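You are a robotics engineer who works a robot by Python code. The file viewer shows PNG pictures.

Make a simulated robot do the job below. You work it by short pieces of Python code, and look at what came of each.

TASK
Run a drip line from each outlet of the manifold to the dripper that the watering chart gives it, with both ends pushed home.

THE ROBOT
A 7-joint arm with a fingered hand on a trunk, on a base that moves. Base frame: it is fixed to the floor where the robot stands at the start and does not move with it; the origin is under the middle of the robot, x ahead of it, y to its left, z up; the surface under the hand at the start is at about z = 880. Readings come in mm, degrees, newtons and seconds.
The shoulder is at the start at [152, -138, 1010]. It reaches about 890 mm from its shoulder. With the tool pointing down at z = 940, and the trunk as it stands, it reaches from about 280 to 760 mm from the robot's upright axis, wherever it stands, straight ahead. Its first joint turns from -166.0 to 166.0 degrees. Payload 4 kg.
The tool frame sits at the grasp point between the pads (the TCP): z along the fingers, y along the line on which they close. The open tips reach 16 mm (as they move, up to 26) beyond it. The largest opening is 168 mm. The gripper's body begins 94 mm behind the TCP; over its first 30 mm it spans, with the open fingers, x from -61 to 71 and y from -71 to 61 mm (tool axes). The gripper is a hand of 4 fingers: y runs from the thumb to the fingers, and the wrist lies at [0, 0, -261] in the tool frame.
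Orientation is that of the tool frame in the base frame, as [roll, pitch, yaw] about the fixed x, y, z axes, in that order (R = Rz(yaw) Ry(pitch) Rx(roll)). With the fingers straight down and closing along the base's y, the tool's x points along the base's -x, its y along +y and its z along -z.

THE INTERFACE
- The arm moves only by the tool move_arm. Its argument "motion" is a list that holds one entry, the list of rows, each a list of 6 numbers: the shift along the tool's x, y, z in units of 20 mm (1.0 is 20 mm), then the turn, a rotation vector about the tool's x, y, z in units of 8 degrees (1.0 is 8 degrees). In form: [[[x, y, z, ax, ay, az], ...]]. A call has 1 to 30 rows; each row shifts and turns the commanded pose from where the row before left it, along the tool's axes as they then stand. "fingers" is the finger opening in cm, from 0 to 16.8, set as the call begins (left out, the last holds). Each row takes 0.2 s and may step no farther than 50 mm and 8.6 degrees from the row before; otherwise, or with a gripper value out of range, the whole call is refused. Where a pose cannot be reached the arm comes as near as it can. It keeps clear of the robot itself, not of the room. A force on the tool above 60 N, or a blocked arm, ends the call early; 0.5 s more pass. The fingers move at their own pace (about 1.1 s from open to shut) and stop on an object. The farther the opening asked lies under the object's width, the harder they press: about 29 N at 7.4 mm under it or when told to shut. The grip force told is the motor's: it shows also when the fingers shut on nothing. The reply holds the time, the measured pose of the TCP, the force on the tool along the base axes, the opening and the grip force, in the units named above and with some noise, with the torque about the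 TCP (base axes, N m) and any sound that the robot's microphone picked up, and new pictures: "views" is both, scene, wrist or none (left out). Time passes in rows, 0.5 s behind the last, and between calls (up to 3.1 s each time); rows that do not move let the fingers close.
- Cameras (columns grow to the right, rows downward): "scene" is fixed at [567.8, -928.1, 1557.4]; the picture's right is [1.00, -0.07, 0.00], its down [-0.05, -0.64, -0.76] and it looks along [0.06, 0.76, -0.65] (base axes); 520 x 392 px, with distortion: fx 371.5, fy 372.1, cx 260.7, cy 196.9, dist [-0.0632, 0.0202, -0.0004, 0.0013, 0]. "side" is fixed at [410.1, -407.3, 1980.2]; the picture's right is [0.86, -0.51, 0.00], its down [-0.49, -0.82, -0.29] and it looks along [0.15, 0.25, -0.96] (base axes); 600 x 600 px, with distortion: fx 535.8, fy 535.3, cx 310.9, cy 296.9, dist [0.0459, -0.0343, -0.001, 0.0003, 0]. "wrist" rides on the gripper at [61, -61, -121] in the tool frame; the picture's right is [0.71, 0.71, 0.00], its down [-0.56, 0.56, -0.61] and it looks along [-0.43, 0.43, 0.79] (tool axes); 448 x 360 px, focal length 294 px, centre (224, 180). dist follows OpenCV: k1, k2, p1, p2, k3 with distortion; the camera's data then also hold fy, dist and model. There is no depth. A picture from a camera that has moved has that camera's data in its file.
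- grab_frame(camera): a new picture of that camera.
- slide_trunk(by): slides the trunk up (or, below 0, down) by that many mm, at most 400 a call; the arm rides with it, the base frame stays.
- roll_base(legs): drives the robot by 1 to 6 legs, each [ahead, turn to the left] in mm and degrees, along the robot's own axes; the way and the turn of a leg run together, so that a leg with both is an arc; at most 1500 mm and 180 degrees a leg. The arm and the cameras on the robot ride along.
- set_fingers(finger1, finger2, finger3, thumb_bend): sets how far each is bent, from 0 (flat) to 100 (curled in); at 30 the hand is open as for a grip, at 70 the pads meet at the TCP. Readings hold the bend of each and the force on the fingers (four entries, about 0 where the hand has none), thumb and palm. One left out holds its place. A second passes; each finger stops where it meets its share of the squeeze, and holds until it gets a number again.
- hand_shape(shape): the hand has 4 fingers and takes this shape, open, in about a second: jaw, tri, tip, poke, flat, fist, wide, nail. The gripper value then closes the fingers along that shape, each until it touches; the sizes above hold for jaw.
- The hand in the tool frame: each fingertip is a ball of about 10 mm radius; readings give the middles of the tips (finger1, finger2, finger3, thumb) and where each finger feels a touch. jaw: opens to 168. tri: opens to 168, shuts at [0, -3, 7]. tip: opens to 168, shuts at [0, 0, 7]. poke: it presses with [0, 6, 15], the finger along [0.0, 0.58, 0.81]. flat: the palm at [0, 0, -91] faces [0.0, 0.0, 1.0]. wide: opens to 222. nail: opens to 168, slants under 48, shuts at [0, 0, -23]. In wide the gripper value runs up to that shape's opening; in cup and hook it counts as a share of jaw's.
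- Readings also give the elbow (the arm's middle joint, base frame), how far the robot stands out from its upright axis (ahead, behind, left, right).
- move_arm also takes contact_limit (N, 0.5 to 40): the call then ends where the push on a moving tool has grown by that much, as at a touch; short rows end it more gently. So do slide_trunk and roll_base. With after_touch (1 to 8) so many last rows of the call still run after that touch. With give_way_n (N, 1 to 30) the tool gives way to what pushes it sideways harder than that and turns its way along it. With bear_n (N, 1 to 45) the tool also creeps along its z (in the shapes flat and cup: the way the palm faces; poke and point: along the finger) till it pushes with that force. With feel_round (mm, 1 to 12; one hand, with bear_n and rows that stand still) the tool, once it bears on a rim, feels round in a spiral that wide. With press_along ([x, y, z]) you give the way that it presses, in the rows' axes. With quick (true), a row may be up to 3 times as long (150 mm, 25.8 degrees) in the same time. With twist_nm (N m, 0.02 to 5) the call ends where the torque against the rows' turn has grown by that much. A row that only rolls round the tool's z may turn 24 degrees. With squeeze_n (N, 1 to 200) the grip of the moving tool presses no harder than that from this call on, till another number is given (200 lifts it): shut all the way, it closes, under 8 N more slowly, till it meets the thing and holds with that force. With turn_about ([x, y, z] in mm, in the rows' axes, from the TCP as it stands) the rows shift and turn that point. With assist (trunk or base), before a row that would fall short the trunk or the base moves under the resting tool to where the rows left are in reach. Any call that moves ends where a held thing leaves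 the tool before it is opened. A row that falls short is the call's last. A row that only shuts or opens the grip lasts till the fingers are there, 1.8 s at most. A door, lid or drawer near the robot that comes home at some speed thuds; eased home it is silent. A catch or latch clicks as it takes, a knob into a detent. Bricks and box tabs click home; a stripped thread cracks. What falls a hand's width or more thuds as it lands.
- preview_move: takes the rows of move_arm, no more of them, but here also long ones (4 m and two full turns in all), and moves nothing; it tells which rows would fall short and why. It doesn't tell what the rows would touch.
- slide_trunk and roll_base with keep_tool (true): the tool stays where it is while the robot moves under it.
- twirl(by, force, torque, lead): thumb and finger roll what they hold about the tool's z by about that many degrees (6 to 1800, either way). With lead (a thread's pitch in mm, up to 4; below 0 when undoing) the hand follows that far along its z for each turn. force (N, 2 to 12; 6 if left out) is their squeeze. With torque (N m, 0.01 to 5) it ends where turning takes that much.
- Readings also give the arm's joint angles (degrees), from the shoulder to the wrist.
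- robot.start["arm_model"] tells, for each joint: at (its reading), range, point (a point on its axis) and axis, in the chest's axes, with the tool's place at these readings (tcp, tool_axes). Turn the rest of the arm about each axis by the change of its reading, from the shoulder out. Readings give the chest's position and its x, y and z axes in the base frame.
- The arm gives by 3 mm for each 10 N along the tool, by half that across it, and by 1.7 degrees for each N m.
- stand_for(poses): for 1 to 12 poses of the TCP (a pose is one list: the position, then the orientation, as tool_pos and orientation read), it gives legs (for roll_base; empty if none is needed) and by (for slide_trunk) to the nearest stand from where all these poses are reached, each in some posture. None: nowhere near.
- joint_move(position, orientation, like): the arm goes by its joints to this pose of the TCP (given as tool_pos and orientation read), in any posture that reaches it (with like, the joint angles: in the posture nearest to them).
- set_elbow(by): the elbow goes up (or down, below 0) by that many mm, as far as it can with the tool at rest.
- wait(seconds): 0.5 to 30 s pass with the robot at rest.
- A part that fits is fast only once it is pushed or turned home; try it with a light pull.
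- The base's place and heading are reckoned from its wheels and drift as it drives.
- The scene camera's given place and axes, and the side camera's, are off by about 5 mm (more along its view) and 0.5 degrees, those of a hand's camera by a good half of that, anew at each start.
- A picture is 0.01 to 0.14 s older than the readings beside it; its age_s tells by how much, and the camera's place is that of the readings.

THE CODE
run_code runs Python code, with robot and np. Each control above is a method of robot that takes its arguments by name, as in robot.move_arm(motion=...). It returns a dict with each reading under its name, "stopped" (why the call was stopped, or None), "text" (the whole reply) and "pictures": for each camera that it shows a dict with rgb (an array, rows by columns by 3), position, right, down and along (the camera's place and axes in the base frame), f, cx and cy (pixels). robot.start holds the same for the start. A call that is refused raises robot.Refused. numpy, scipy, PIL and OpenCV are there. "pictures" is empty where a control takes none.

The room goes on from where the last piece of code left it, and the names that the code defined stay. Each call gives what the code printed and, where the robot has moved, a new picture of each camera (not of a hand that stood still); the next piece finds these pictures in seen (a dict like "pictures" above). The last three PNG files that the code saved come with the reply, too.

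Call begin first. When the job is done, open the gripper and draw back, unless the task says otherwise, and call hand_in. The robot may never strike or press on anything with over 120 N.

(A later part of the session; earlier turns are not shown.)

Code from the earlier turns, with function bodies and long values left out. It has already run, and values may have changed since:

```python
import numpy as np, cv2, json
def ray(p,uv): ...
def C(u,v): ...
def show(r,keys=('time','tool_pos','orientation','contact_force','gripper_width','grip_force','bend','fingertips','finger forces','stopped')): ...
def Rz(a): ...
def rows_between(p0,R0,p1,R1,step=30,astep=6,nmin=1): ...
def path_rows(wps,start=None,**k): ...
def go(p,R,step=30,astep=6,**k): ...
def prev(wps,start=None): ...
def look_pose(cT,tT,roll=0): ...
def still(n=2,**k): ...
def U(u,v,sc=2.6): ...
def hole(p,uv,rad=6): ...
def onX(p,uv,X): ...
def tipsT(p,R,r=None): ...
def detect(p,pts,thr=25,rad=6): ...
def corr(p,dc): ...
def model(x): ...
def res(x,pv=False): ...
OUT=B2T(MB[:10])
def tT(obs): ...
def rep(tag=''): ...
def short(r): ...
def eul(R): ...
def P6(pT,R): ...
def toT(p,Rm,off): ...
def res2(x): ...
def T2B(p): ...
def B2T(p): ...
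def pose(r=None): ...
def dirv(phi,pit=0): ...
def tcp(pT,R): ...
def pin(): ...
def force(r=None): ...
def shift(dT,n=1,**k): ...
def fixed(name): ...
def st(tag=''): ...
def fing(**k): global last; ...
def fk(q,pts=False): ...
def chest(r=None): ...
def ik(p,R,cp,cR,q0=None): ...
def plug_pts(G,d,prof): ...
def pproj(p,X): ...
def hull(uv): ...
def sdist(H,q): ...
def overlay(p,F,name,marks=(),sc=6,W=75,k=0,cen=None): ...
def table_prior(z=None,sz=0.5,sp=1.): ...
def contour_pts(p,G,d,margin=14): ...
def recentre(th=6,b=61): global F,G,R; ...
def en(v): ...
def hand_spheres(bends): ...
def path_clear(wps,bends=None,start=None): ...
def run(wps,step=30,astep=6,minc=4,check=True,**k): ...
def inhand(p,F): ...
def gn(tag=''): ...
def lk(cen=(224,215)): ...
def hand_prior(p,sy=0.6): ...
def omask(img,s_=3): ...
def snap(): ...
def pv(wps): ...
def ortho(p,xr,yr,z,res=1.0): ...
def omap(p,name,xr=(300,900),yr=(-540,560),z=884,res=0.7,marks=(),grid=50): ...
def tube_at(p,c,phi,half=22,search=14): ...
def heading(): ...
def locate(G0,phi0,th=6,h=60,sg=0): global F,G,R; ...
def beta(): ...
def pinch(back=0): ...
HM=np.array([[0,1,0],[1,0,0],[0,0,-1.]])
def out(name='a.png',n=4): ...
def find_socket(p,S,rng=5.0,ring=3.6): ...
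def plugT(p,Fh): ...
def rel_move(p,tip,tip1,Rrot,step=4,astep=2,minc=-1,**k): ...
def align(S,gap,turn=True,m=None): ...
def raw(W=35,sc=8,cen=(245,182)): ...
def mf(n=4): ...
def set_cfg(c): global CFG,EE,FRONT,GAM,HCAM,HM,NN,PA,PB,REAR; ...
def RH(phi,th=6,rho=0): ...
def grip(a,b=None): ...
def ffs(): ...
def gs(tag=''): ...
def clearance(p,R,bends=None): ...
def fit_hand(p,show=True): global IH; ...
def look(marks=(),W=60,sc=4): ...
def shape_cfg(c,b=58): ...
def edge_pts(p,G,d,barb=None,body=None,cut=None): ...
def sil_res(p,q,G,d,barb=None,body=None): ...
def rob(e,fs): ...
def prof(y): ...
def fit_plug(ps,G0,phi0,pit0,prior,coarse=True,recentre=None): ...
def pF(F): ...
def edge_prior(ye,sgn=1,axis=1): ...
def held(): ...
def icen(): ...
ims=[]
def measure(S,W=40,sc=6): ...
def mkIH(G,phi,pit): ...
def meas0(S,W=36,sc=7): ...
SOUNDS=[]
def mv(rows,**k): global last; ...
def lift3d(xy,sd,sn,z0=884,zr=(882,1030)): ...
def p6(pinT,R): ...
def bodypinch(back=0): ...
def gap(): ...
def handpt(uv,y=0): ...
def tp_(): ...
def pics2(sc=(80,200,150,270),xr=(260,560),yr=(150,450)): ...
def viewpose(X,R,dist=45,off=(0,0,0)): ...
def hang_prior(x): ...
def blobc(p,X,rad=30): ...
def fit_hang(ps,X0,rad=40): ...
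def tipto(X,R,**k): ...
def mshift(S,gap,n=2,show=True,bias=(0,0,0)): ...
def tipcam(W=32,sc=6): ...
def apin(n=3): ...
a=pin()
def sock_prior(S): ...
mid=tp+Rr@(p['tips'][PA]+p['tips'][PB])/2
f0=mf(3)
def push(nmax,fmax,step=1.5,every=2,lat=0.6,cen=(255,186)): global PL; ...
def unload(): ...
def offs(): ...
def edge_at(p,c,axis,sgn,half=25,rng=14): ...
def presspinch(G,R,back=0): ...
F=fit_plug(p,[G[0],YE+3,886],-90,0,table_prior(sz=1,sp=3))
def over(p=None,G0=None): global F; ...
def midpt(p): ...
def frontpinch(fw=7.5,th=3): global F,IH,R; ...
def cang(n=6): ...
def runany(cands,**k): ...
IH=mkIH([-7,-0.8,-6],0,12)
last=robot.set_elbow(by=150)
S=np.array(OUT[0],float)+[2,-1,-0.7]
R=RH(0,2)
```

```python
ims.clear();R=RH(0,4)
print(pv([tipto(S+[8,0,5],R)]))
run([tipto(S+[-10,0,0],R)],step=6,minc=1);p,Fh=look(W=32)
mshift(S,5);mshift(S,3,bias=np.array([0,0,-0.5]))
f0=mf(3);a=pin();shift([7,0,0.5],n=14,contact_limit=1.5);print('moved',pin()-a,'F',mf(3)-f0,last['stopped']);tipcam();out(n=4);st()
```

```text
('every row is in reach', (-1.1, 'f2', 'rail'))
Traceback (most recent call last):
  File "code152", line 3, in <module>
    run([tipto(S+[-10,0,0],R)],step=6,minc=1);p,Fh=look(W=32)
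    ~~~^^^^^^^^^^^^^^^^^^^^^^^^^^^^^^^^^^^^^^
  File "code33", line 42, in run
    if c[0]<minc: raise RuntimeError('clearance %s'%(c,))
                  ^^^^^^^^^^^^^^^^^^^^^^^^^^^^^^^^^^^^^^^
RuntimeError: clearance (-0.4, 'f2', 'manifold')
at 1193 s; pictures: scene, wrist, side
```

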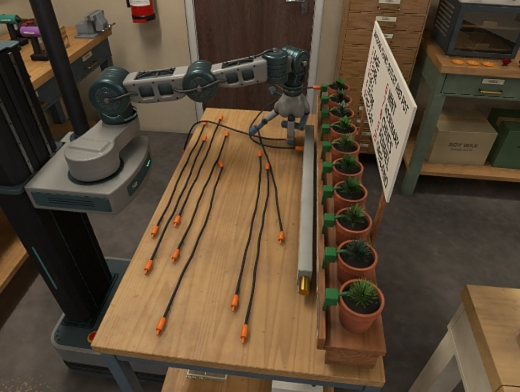

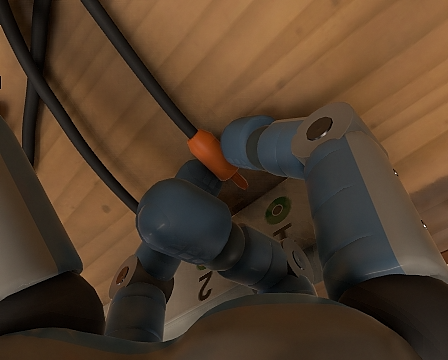

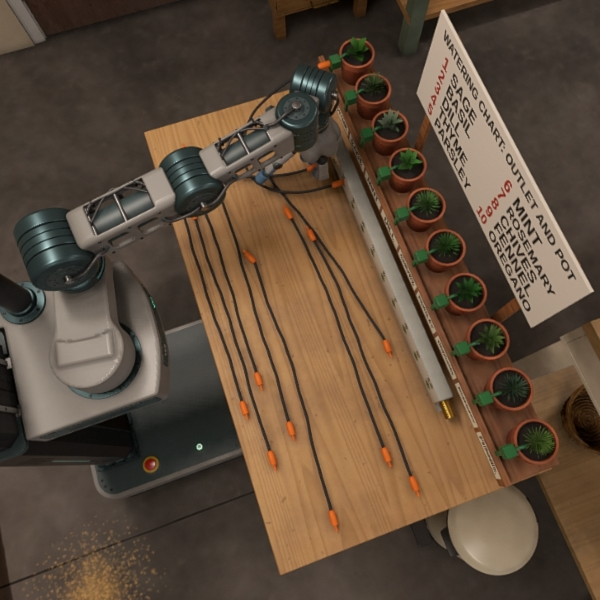

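```python
ims.clear()
run([(np.array([700,279,894.]),RH(0,7))],step=6,minc=1,contact_limit=2);gs('low');p,Fh=look(W=45)
for sq in (8,5,3):
    still(5,squeeze_n=sq);gs('sq %d'%sq);p,Fh=look(W=45)
    if IH['pit']<-3: break
still(5,squeeze_n=200);gs('firm');p,Fh=look(W=45);print(cang(3));out(n=5)
```

```text
low pin [699.3 279.8 892.9] F [-0.2  0.1 -0.8] b [69.0, 69.0] ff [9.9, 9.9] tips [13. -5.] [-14.7  -4.5] gap 27.7 touch [[0.0, 6.4, -4.2], [-0.2, -7.2, -5.2]] 
    hand: tip [21.2 -1.5 -3.7] yaw -1.0 pit 5.3 above tips -0.9 rms 0.26 n 108
sq 8 pin [700.4 278.8 892.7] F [-0.3  0.  -0.2] b [69.0, 68.0] ff [6.3, 6.2] tips [13. -5.] [-14.7  -4.5] gap 27.7 touch [[0.5, 5.8, -5.2], [-0.1, -7.0, -4.3]] 
    hand: tip [21.3 -1.6 -4.1] yaw -1.1 pit 4.3 above tips -0.9 rms 0.28 n 111
sq 5 pin [700.4 278.8 892.6] F [-0.   0.1 -0.1] b [69.0, 68.0] ff [4.5, 4.4] tips [13. -5.] [-15.2  -5. ] gap 28.2 touch [[0.2, 5.7, -5.7], [0.5, -6.4, -5.4]] 
    hand: tip [21.3 -2.  -4.7] yaw -1.3 pit 3.4 above tips -1.0 rms 0.26 n 115
sq 3 pin [700.4 278.8 892.6] F [-0.4 -0.1 -0. ] b [69.0, 68.0] ff [3.1, 2.9] tips [13. -5.] [-15.2  -5. ] gap 28.2 touch [[0.2, 6.5, -5.2], [-0.6, -8.2, -4.2]] 
    hand: tip [21.1 -1.8 -5.3] yaw -1.2 pit 1.3 above tips -0.8 rms 0.27 n 123
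firm pin [700.4 278.8 892.6] F [-0.1  0.2 -0.3] b [69.0, 68.0] ff [3.0, 3.1] tips [13. -5.] [-15.2  -5. ] gap 28.2 touch [[-0.7, 6.6, -3.9], [-0.4, -8.8, -4.8]] 
    hand: tip [21.2 -1.9 -5.8] yaw -1.3 pit 0.2 above tips -0.9 rms 0.27 n 118
[-0.1  0.6]
at 1206 s; pictures: scene, wrist, side, a.png
```

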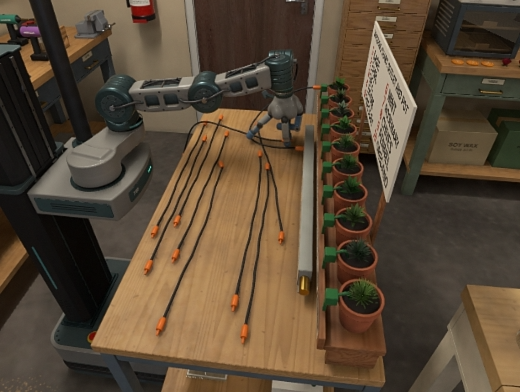

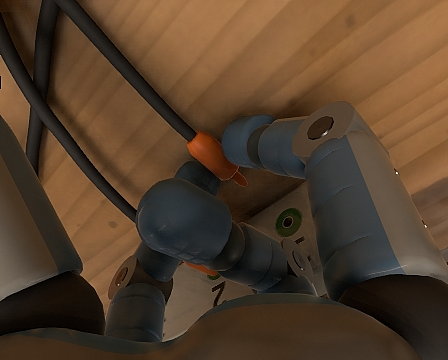

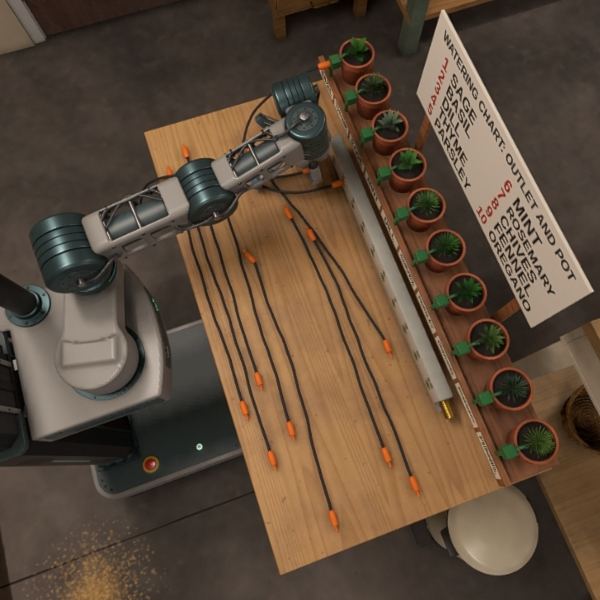

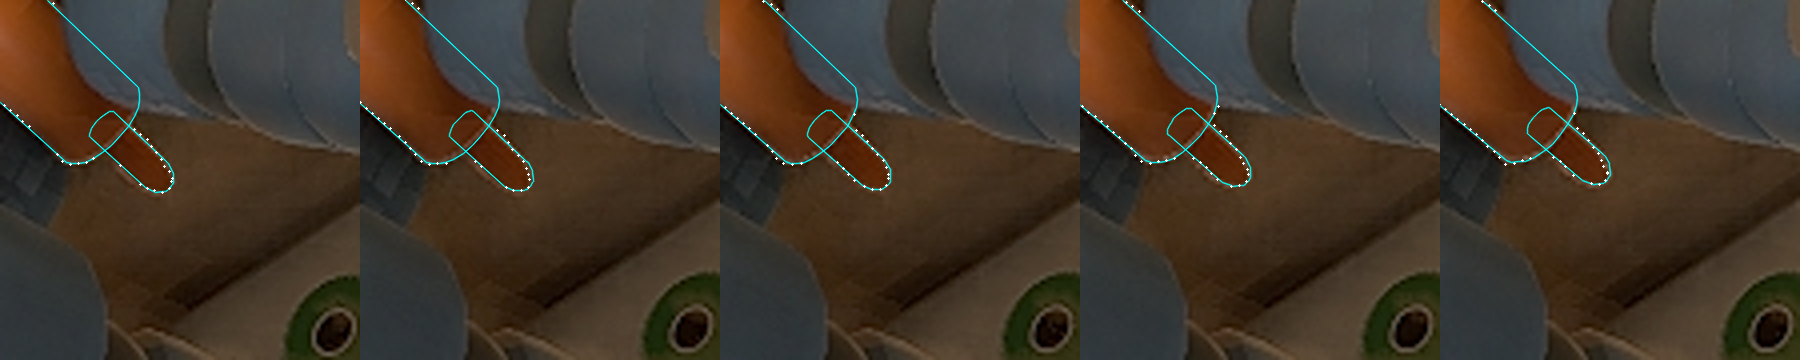

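```python
ims.clear()
for sq in (3,2,2):
    still(15,squeeze_n=sq);gs('sq %d'%sq);p,Fh=look(W=45)
    if IH['pit']<-7: break
still(1,squeeze_n=200);grip(100);gs('firm');p,Fh=look(W=45);print(cang(3))
R=RH(0,7);run([tipto(S+[-22,0,0],R)],step=6,minc=1);p,Fh=look(W=45);out(n=5)
```

```text
sq 3 pin [700.4 278.8 892.7] F [-0.  -0.1 -0. ] b [68.0, 67.0] ff [1.5, 1.5] tips [13.7 -5.2] [-16.5  -5.4] gap 30.2 touch [[-0.6, 6.5, -5.8], [0.3, -8.2, -5.7]] 
    hand: tip [21.3 -2.2 -7.6] yaw -1.6 pit -2.6 above tips -1.4 rms 0.24 n 117
sq 2 pin [700.4 278.8 892.7] F [-0.   0.  -0.1] b [68.0, 67.0] ff [0.9, 0.9] tips [13.7 -5.2] [-15.3  -5.1] gap 29.0 touch [[-0.1, 6.0, -5.1], [0.2, -8.3, -6.2]] 
    hand: tip [21.  -1.8 -6.7] yaw -1.6 pit -2.7 above tips -0.5 rms 0.30 n 114
sq 2 pin [700.4 278.8 892.7] F [ 0.1  0.  -0.1] b [68.0, 67.0] ff [0.9, 1.0] tips [13.7 -5.2] [-15.3  -5.1] gap 29.0 touch [[0.4, 6.2, -5.0], [0.7, -8.8, -5.5]] 
    hand: tip [21.  -1.8 -6.6] yaw -1.7 pit -2.8 above tips -0.5 rms 0.30 n 115
firm pin [700.4 278.8 892.6] F [-0.2 -0.1 -0.2] b [70.0, 68.0] ff [8.3, 8.3] tips [11.7 -4.6] [-14.9  -4.6] gap 26.6 touch [[0.3, 5.4, -4.3], [-0.4, -8.0, -5.4]] 
    hand: tip [21.3 -1.7 -5.8] yaw -0.1 pit -0.7 above tips -0.9 rms 0.26 n 91
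[0.1 0.1]
    hand: tip [20.9 -1.9 -4.7] yaw -0.6 pit 1.1 above tips -0.5 rms 0.23 n 85
at 1220 s; pictures: scene, wrist, side, a.png
```

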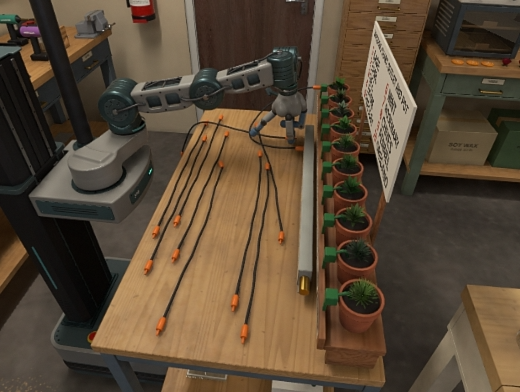

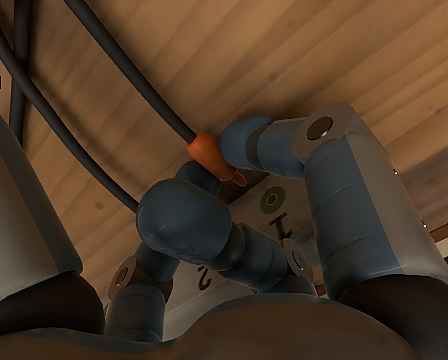

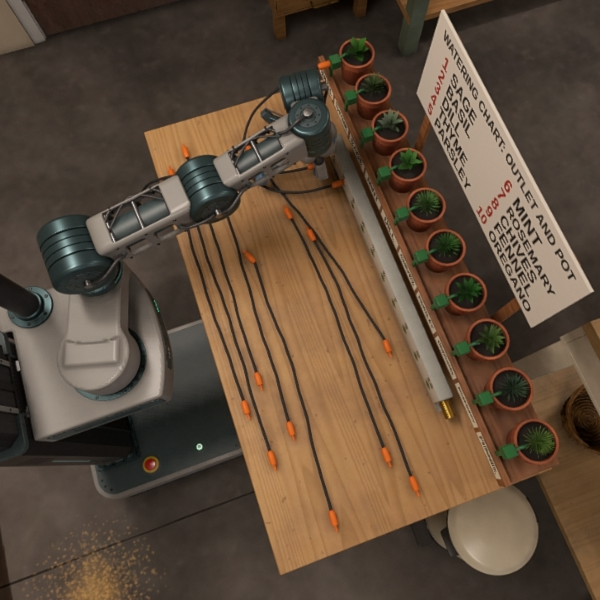

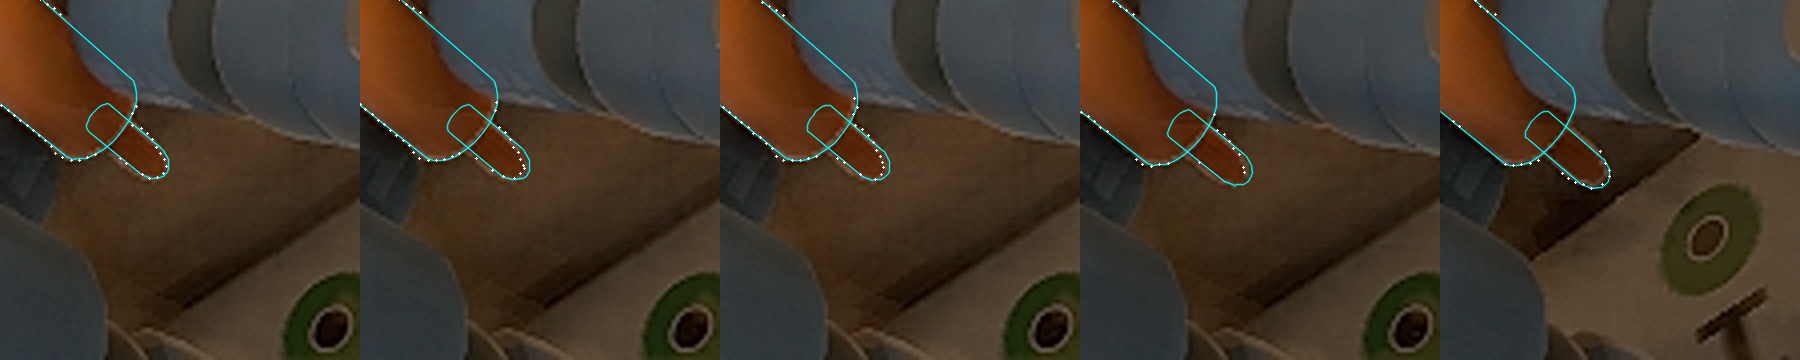

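```python
ims.clear();R=RH(0,5)
run([tipto(S+[-11,0,0],R)],step=6,minc=1);p,Fh=look(W=32)
mshift(S,5);mshift(S,3)
f0=mf(3);a=pin();shift([8,0,0.5],n=16,contact_limit=1.5);print('moved',pin()-a,'F',mf(3)-f0,bool(last['stopped']));tipcam();out(n=4);st();print(clearance(*pose()))
```

```text
hand: tip [20.9 -2.  -6.1] yaw -1.1 pit -2.2 above tips -0.7 rms 0.31 n 82
   tip-socket [-11.2  -1.1  -1.6] yaw -1.0 pit 3.0 S-model [0.  0.3 0. ] score 27
   tip-socket [-3.2 -0.3 -1.3] yaw -1.1 pit 2.9 S-model [0.  1.  0.2] score 18
moved [ 6.1  0.1 -0.1] F [-0.8 -0.1  0. ] False
 pin [738.  280.9 902.4] F [ 0.1 -0.   0.4] bend [70.0, 100.0, 68.0, 0.0] ff [8.6, 0.0, 8.5, 0.0, 0.0, 0.0] j [-65, 58, 70, 15, -67, 91, 74] chest 1053.4  
(4.7, 'f3', 'manifold')
at 1233 s; pictures: scene, wrist, side, a.png
```

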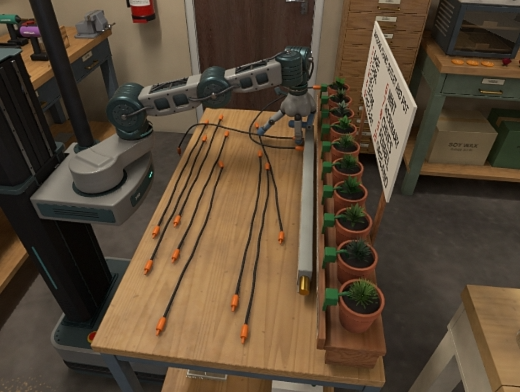

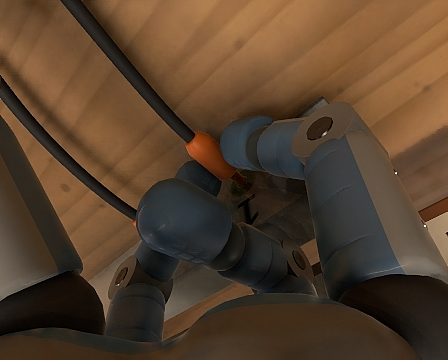

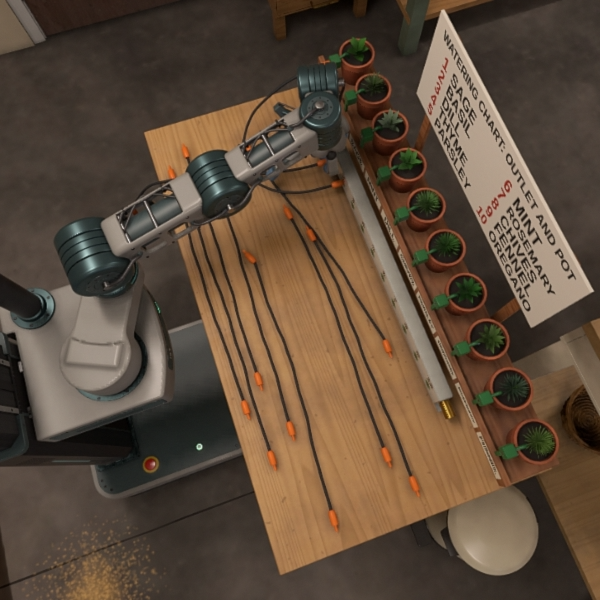

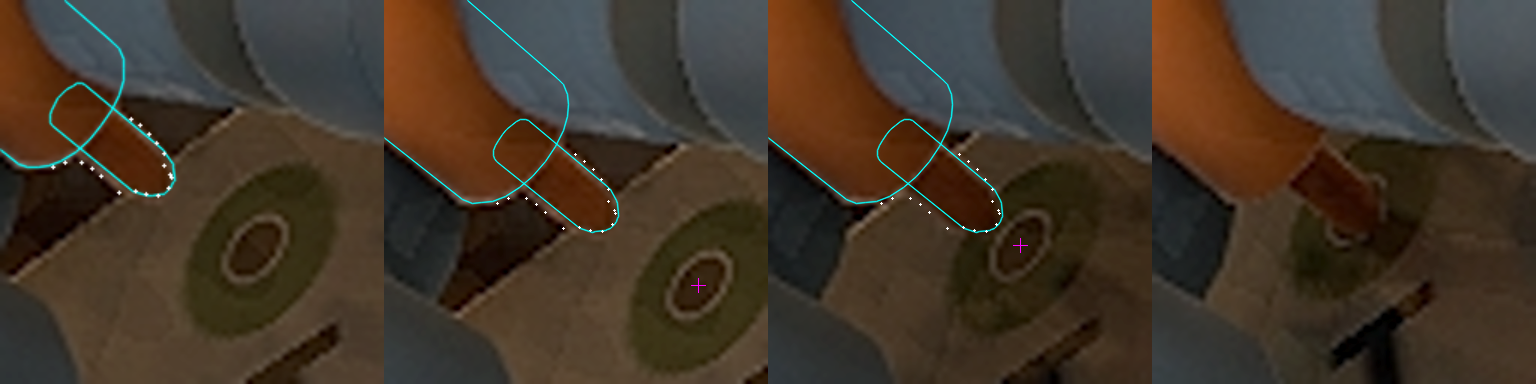

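```python
ims.clear()
def tipnow(n=3):
    v=[]
    for i in range(n):
        still(1);tp,Rr=pose();v.append(tp+Rr@HM.T@IH['tip'])
    return np.mean(v,0)
def advance(maxd,fmin=1.3):
    "go +X until a confirmed touch; returns True on touch"
    x0=tipnow(2)[0]
    for i in range(6):
        rem=maxd-(tipnow(2)[0]-x0)
        if rem<0.6: break
        shift([rem,0,0],n=int(np.clip(rem*2,1,30)),contact_limit=1.6);f=mf(4)-f0
        if f[0]<-fmin: return True,f
    return False,mf(3)-f0
ok,f=advance(4);t=tipnow();print(ok,f,t,clearance(*pose()));tipcam()
if ok:
    S[0]=t[0]-0.3;shift([-8,0,-2],n=3);mshift(S,4);mshift(S,3)
out(n=3)
```

```text
True [-1.5 -0.4 -0.8] [761.  278.6 905.8] (2.4, 'f3', 'manifold')
Traceback (most recent call last):
  File "code156", line 18, in <module>
    S[0]=t[0]-0.3;shift([-8,0,-2],n=3);mshift(S,4);mshift(S,3)
                                       ~~~~~~^^^^^
  File "code133", line 9, in mshift
    if not es: raise RuntimeError('socket not seen, score %.0f'%sc_)
               ^^^^^^^^^^^^^^^^^^^^^^^^^^^^^^^^^^^^^^^^^^^^^^^^^^^^^
RuntimeError: socket not seen, score 5
at 1251 s; pictures: scene, wrist, side
```

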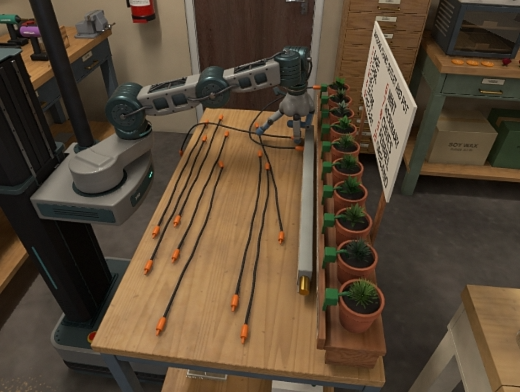

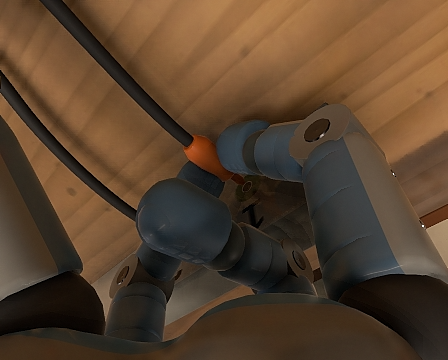

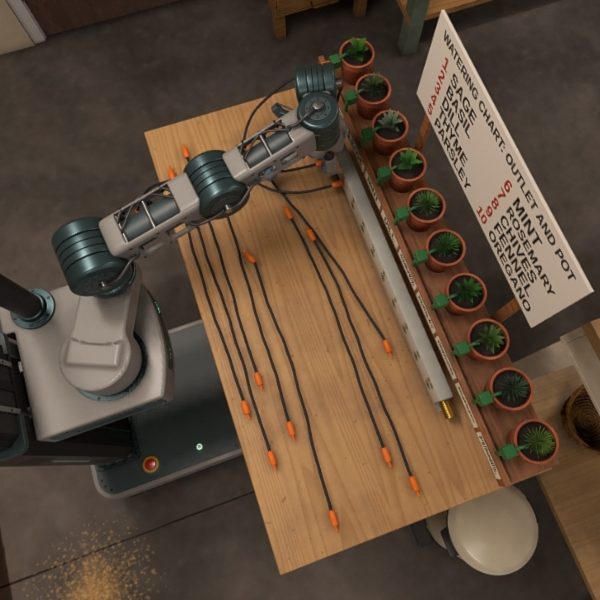

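```python
S[0]=755.7;gs('now');tipcam(32,6);p,Fh=look(W=32)
ims[:]=[(255*np.clip(i/255.*1.7,0,1)).astype(np.uint8) for i in ims];out(n=4);print(tipnow());mshift(S,None,show=False)
```

```text
now pin [732.9 279.3 902.2] F [ 0.4  0.4 -0.1] b [71.0, 70.0] ff [7.0, 6.9] tips [ 9.4 -2.7] [-11.9  -4.2] gap 21.4 touch [[0.0, 5.2, -3.2], [-0.1, -8.1, -3.8]] 
    hand: tip [19.4 -1.4 -6.6] yaw -0.0 pit -9.0 above tips -0.1 rms 0.19 n 44
[752.2 277.9 904.3]
   tip-socket [-4.2  2.   0.1] yaw 0.1 pit -4.0 S-model [ 0.   0.2 -1.3] score 19
at 1253 s; pictures: scene, wrist, side, a.png
```

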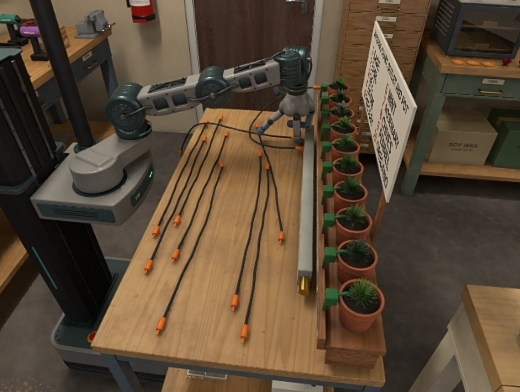

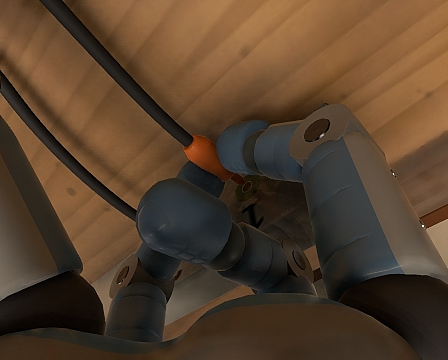

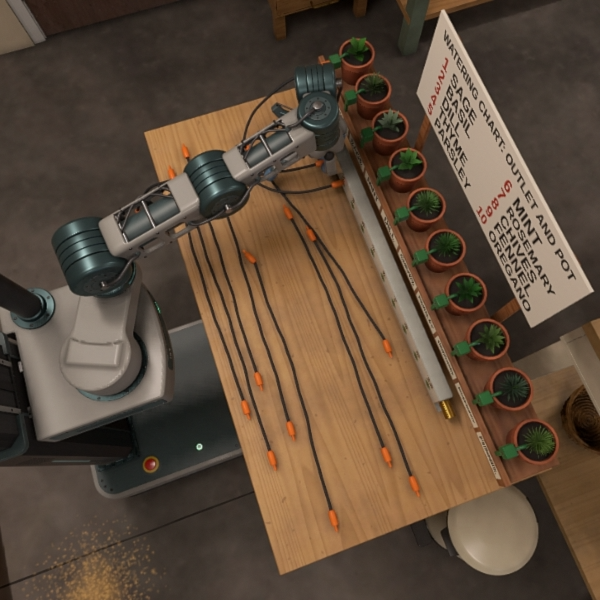

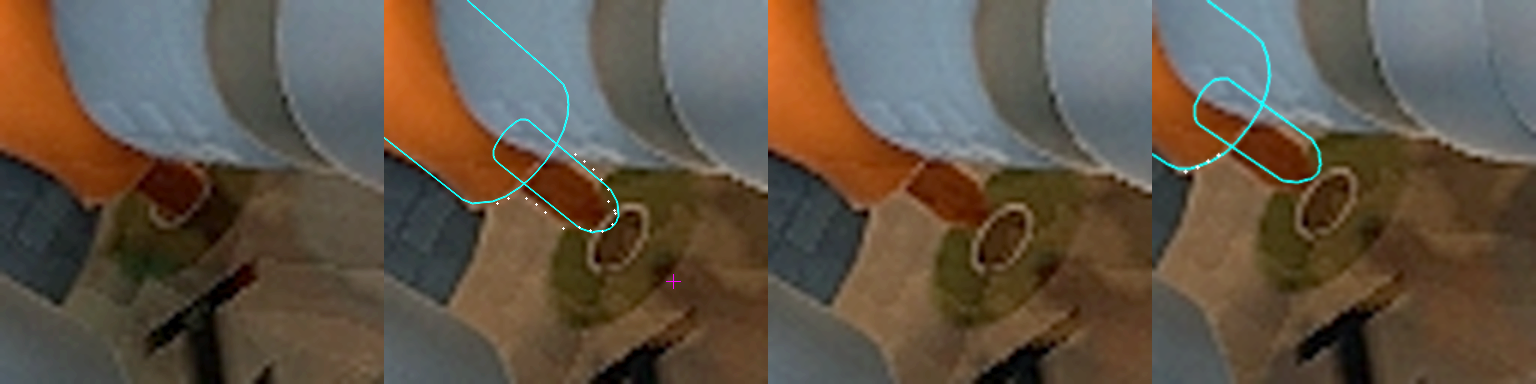

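```python
ims.clear()
shift([2,-0.4,1.6],n=2);raw(32,6,(242,183));f0=mf(3)
ok,f=advance(7.5);print(ok,f,tipnow());gs('in');raw(32,6,(242,183))
PL=apin();A0=PL[0].copy();push(3,5.5,every=1,cen=(242,183));gs('pushed');print(clearance(*pose()))
ims[:]=[(255*np.clip(i/255.*1.7,0,1)).astype(np.uint8) for i in ims];out(n=5)
```

```text
True [-1.6 -0.5 -0.5] [759.1 278.4 903.6]
in pin [739.7 279.8 901.5] F [-2.  -0.5 -0.7] b [71.0, 70.0] ff [6.1, 6.7] tips [ 9.6 -3.5] [-12.3  -2.6] gap 21.9 touch [[0.1, 4.3, -3.2], [-0.5, -7.4, -3.3]] 
0 moved [2.3 1.1 0.8] F [-3.4 -0.9 -0. ] ff [6.0, 7.0] 21.9
1 moved [ 2.7 -0.2  1.8] F [-5.  -0.6 -0. ] ff [6.4, 6.8] 21.9
2 moved [ 2.9 -0.2  0.4] F [-3.4 -0.7  0.4] ff [6.4, 7.2] 21.9
pushed pin [742.7 279.5 901.9] F [-3.5 -1.3  0.2] b [71.0, 70.0] ff [6.4, 7.2] tips [ 9.6 -3.5] [-12.3  -2.6] gap 21.9 touch [[0.3, 4.3, -2.3], [-0.1, -7.7, -3.0]] 
(0.0, 'f3', 'manifold')
at 1272 s; pictures: scene, wrist, side, a.png
```

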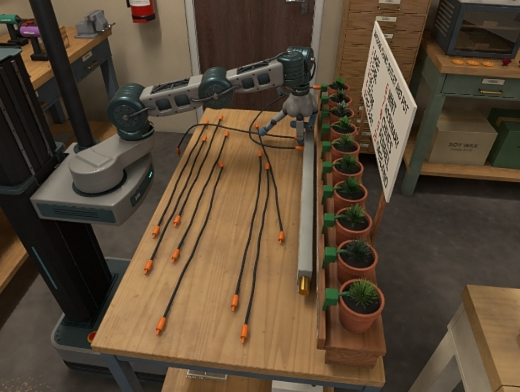

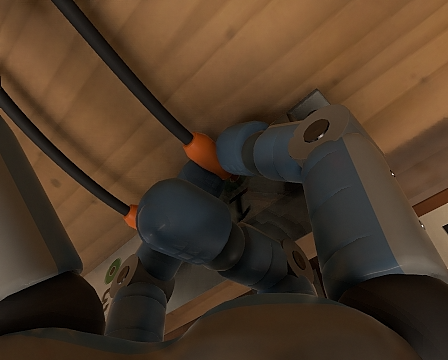

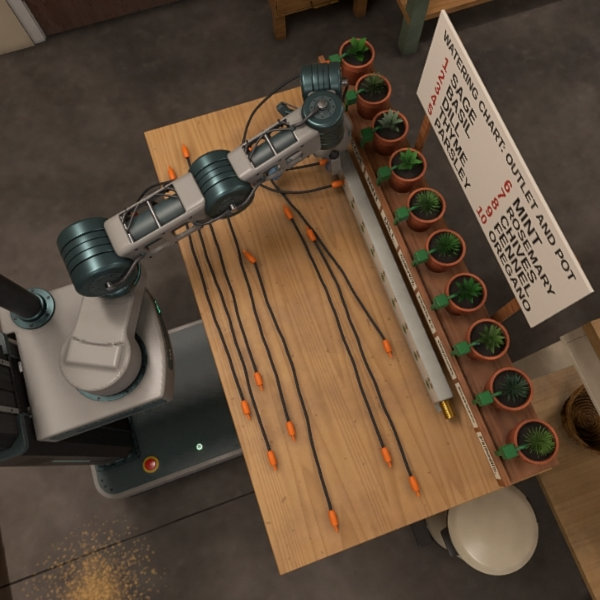

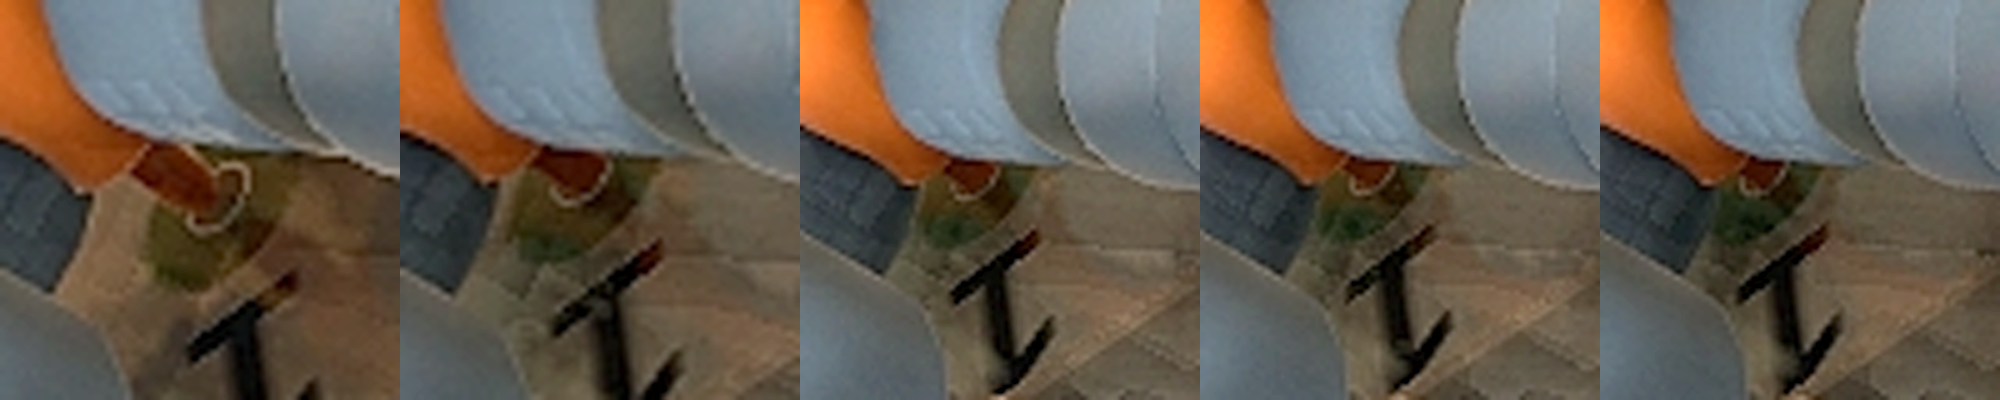

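```python
ims.clear();push(1,6,every=9)
def release_look(S,back,th=7,rho=0):
    "open the pinch, step back and fit the plug standing in the socket"
    global F,mid
    f=mf(2)-f0;shift([f[0]*0.4,0,0]);grip(64);a=pin()
    run([(a+[-back,0,0],RH(0,th,rho))],step=4,astep=2,minc=-4,check=False)
    p=snap();Ss=np.array([S[0],a[1],a[2]])
    def pri_sock(x):
        d=dirv(x[3],x[4]);g=x[:3]+d*(S[0]-x[0])/d[0]
        return [x[3]/2,x[4]/2,(g[1]-Ss[1])/1.5,(g[2]-Ss[2])/2.5]
    F=fit_plug(p,Ss+[-19,0,0],0,0,pri_sock,recentre=False);pF(F);ims.append(overlay(p,F,None,sc=6,W=45))
    mid=midpt(p);print('G-mid',F['G']-mid)
release_look(S,18);out(n=1)
```

```text
0 moved [ 3.6 -0.1 -0.3] F [-5.6 -0.1  0.7] ff [6.8, 7.0] 21.9
G [734.9 280.2 905.7] phi -2.1 pit 0.3 rms 0.25 n 96
G-mid [9.8 0.5 5.1]
at 1278 s; pictures: scene, wrist, side, a.png
```

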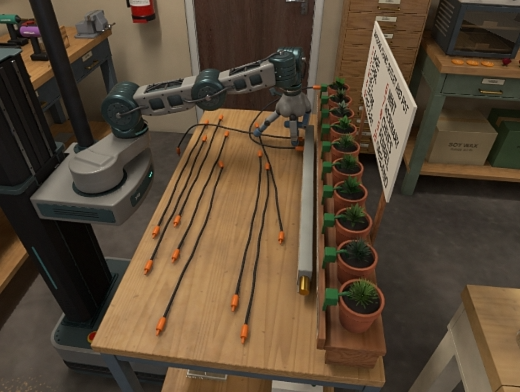

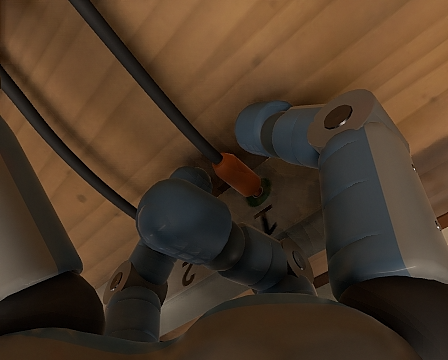

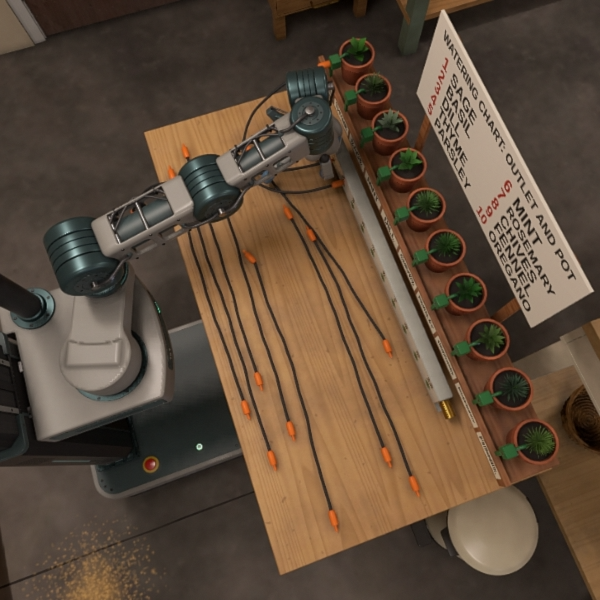

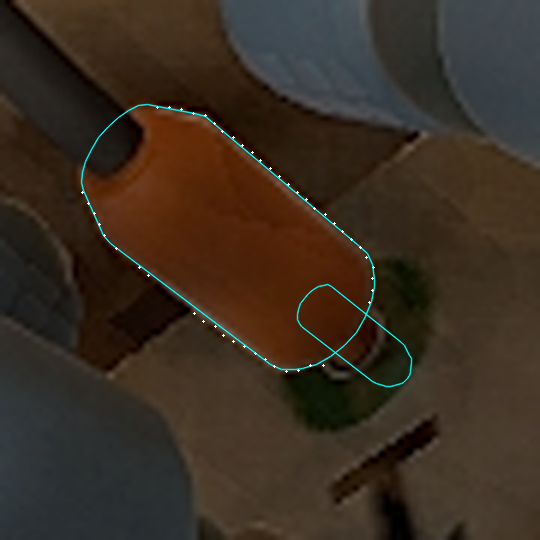

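```python
def home(fmax=21,dz=-0.5):
    global f0,PL,A0
    shift(F['G']-mid+[-18.5,0,dz],n=3);still(1,squeeze_n=200);grip(67);grip(69);grip(73);gs('T')
    f0=mf(3);PL=apin();A0=PL[0].copy();n0=len(SOUNDS);raw(40,5,(255,186))
    for i in range(16):
        P_,f=PL;e=P_-A0;c=np.clip(-0.6*e[1:]*(np.abs(e[1:])>0.4),-1,1)
        shift([2,c[0],c[1]],n=2);PL=apin(2);P_,f=PL
        print('  ',i,(P_-A0).round(1),'F',(f-f0).round(1),gap()[0])
        snapped=any('snap' in s_[1] for s_ in SOUNDS[n0:])
        if f0[0]-f[0]>(12.5 if snapped else fmax): break
        if gap()[0]>25.5 or (P_-A0)[0]>14: print('   fingers riding over the plug');break
    raw(40,5,(255,186));unload();grip(62)
    print('SNAPPED' if snapped else 'NO SNAP');return snapped
ims.clear()
if home():
    P,R=pose();shift(-R[:,2]*25+[-12,0,0],n=4,contact_limit=3);raw(45,5,(250,160))
out(n=3)
```

```text
T pin [717.2 280.2 905.5] F [-0.4 -0.  -0. ] b [70.0, 70.0] ff [0.7, 1.4] tips [10.7 -5.9] [-10.8  -6.5] gap 21.5 touch [[5.0, 4.3, -8.7], [5.3, -4.1, -9.5]] 
   0 [-0.2  0.3  2. ] F [-2.9 -0.  -0.4] 21.5
   1 [ 1.8  0.  -0.8] F [-6.3  0.2 -0.4] 21.5
   2 [ 2.1  0.9 -1.2] F [-8.9 -0.1 -0.3] 21.5
   3 [ 3.1 -0.2  0.2] F [-12.1  -0.7   0. ] 21.0
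   4 [3.  1.3 0.4] F [-16.8  -0.6   0.1] 20.2
   >> heard: snap
   5 [7.3 0.2 1.6] F [-11.6  -0.6  -0.3] 20.2
   6 [ 8.2 -0.6 -0. ] F [-15.4  -0.8   1.3] 20.8
unloaded [2.  0.6 0.4]
SNAPPED
at 1306 s; pictures: scene, wrist, side, a.png
```

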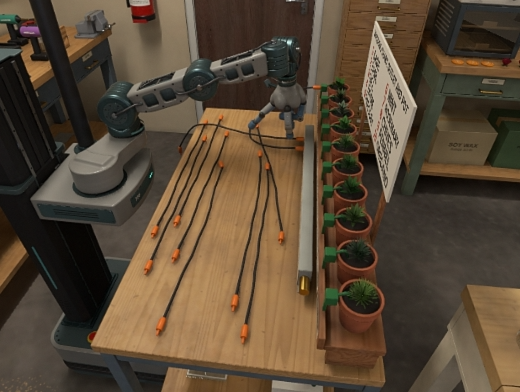

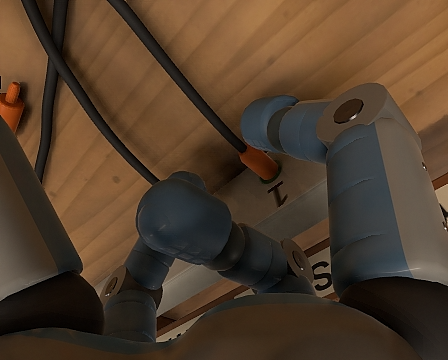

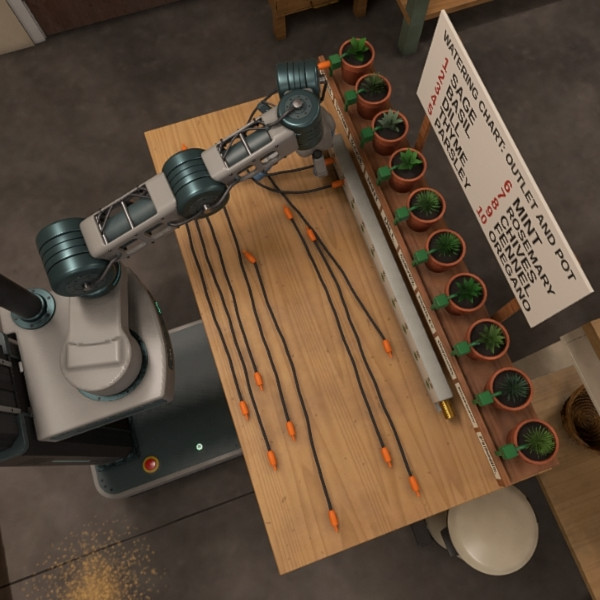

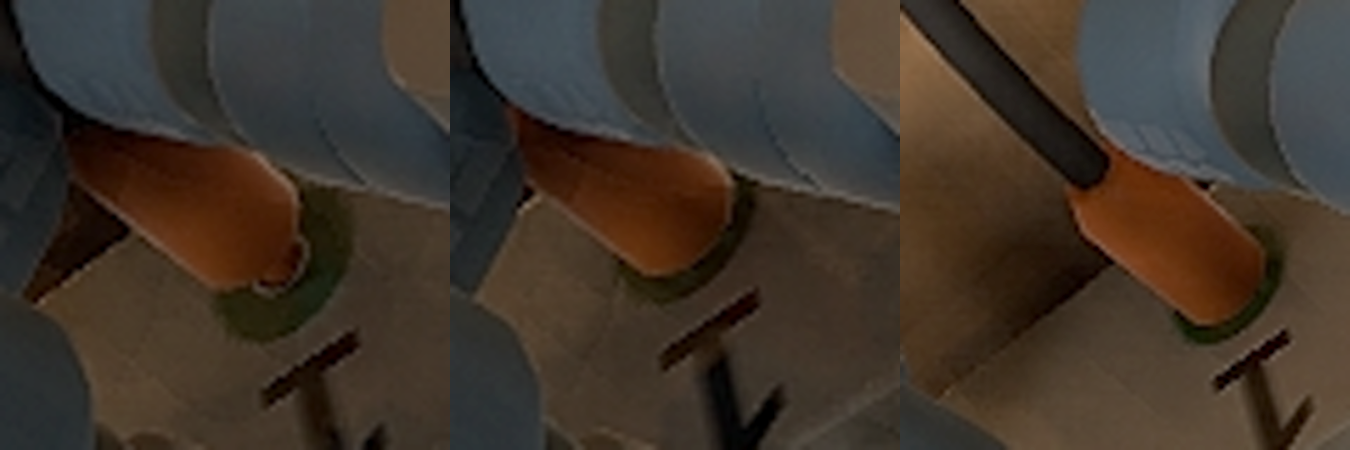

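```python
run([(np.array([680,275,1040.]),RH(0,6)),(np.array([560,250,1070.]),RH(40,4)),(np.array([480,60,1080.]),RH(60,4))],astep=8);st()
sd,sn=pics2(sc=(80,200,150,270),xr=(200,560),yr=(200,560))
```

```text
pin [ 479.1   61.4 1077.3] F [-0.  -0.3 -0.2] bend [62.0, 100.0, 62.0, 0.0] ff [0.0, 0.1, 0.0, 0.1, 0.0, 0.0] j [-79, 116, 5, 88, -73, 86, -24] chest 1057.8
at 1310 s; pictures: scene, wrist, side, a.png
```

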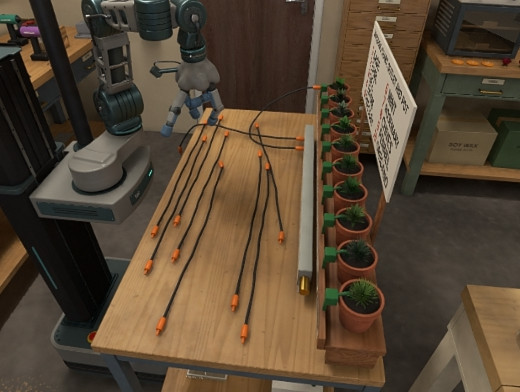

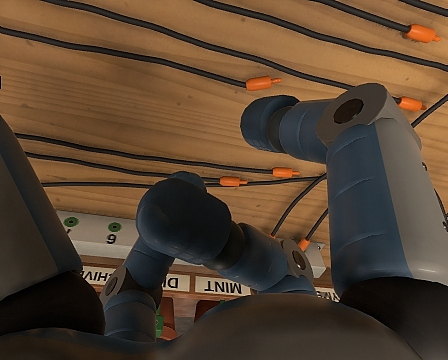

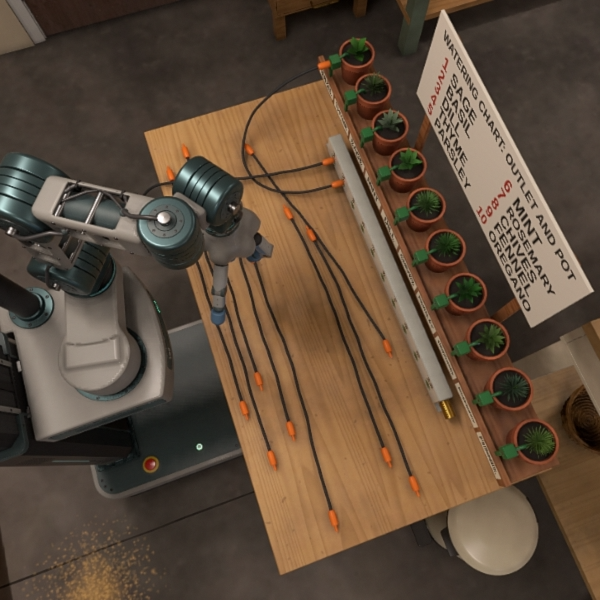

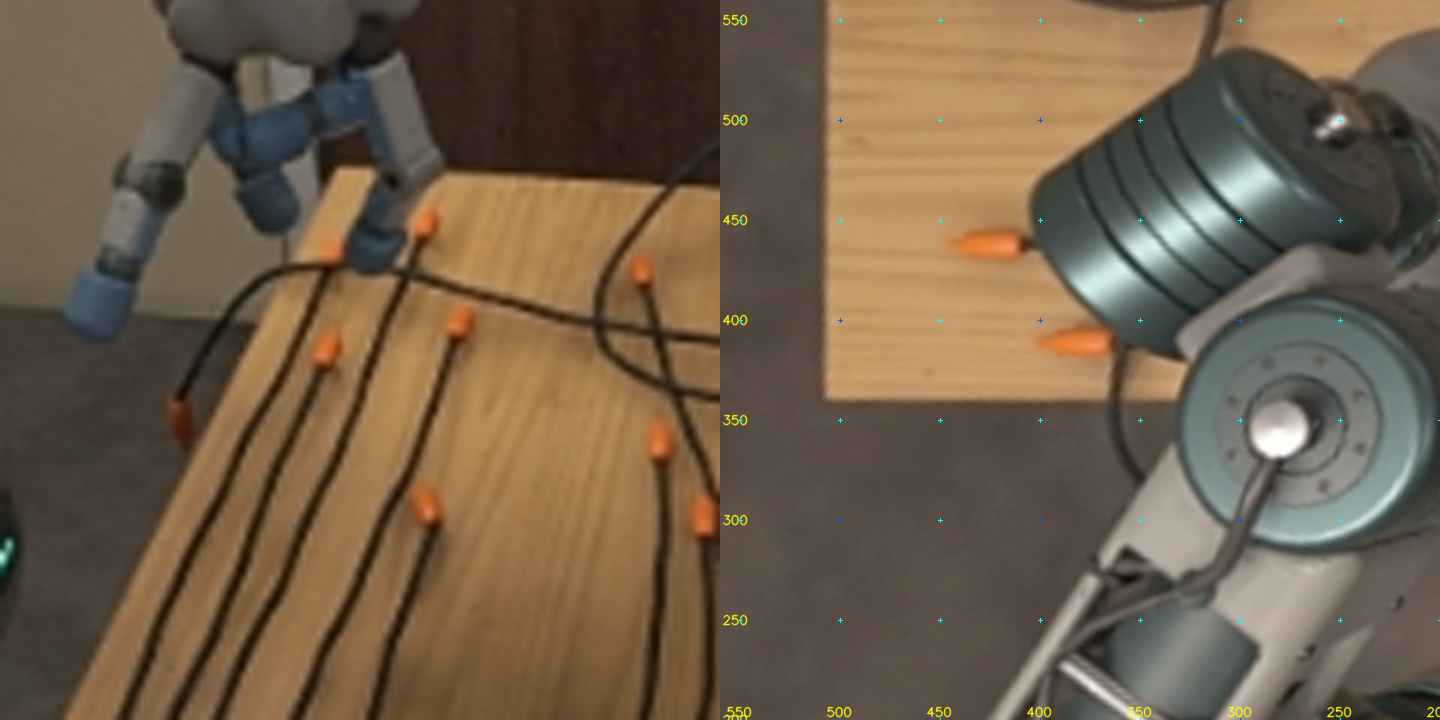

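```python
c,v=ray(sn,np.array([179.8,149.3]));X0=c+v*(368-c[1])/v[1];print(X0)
def jmove(pinT,R,like):
    global last
    q=p6(pinT,R);last=robot.joint_move(position=q[:3],orientation=q[3:],like=[float(x) for x in like]);return last
run([(np.array([470,300,1100.]),RH(100,0))],astep=8);st()
for th in (-35,-45,-55):
    print(th,pv([(np.array([360,380,1020.]),RH(170,-15)),(X0+[15,0,120],RH(175,th)),(X0,RH(175,th))]))
```

```text
[279.3 368.  770. ]
Traceback (most recent call last):
  File "code162", line 5, in <module>
    run([(np.array([470,300,1100.]),RH(100,0))],astep=8);st()
    ~~~^^^^^^^^^^^^^^^^^^^^^^^^^^^^^^^^^^^^^^^^^^^^^^^^^
  File "code33", line 46, in run
    if 'every row' not in pr['text']: raise RuntimeError(pr['text'][:400])
                                      ^^^^^^^^^^^^^^^^^^^^^^^^^^^^^^^^^^^^
RuntimeError: would fall short: row 7 (row 7: joint 5 at its end (1 is at the shoulder); short by 7.0 mm and 1.0 degrees; another posture of the arm reaches the last pose; with assist the robot looks for a place from which the rows are in reach)
fingertips at the last pose, as now bent (base frame): [[493.0, 206.0, 1102.0], [518.0, 182.0, 1160.0], [545.0, 205.0, 1101.0], [517.0, 80.0, 1123.0]]
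at 1310 s; pictures: scene, wrist, side
```

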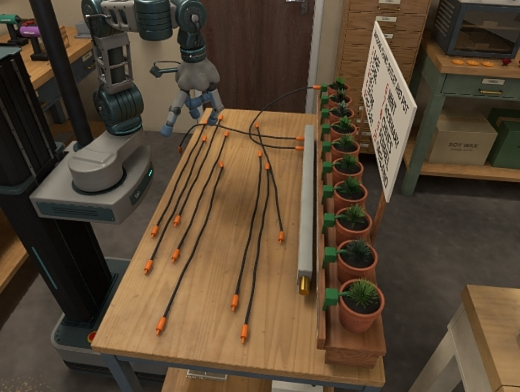

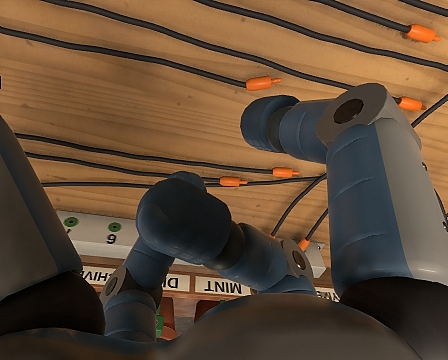

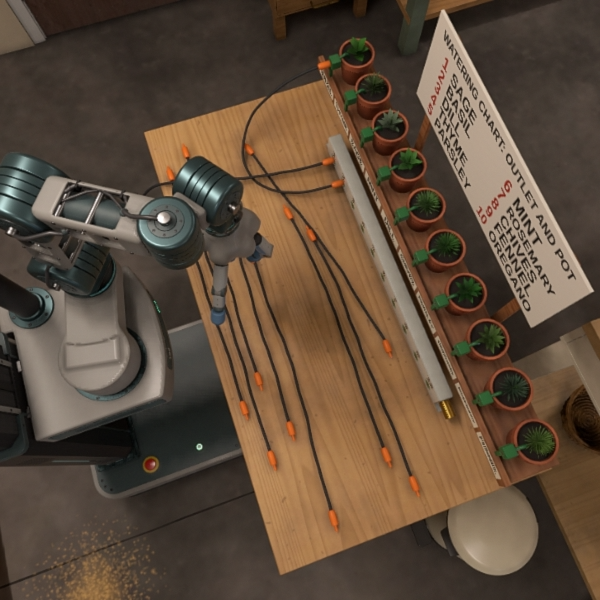

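```python
run([(np.array([490,70,1130.]),RH(50,12))]);st()
jmove([470,330,1130],RH(100,10),[-35,-15,5,90,5,80,-50]);st()
for th in (-35,-45,-55):
    print(th,pv([(np.array([360,380,1020.]),RH(170,-15)),(X0+[15,0,120],RH(175,th)),(X0,RH(175,th))]))
```

```text
Traceback (most recent call last):
  File "code163", line 1, in <module>
    run([(np.array([490,70,1130.]),RH(50,12))]);st()
    ~~~^^^^^^^^^^^^^^^^^^^^^^^^^^^^^^^^^^^^^^^^
  File "code33", line 46, in run
    if 'every row' not in pr['text']: raise RuntimeError(pr['text'][:400])
                                      ^^^^^^^^^^^^^^^^^^^^^^^^^^^^^^^^^^^^
RuntimeError: would fall short: row 1, 2, 3 (row 1: joint 5 at its end (1 is at the shoulder); short by 9.0 mm and 2.0 degrees; another posture of the arm reaches the last pose; with assist the robot looks for a place from which the rows are in reach)
fingertips at the last pose, as now bent (base frame): [[478.0, -4.0, 1132.0], [467.0, -46.0, 1184.0], [511.0, -44.0, 1131.0], [396.0, -104.0, 1126.0]]
at 1310 s; pictures: scene, wrist, side
```

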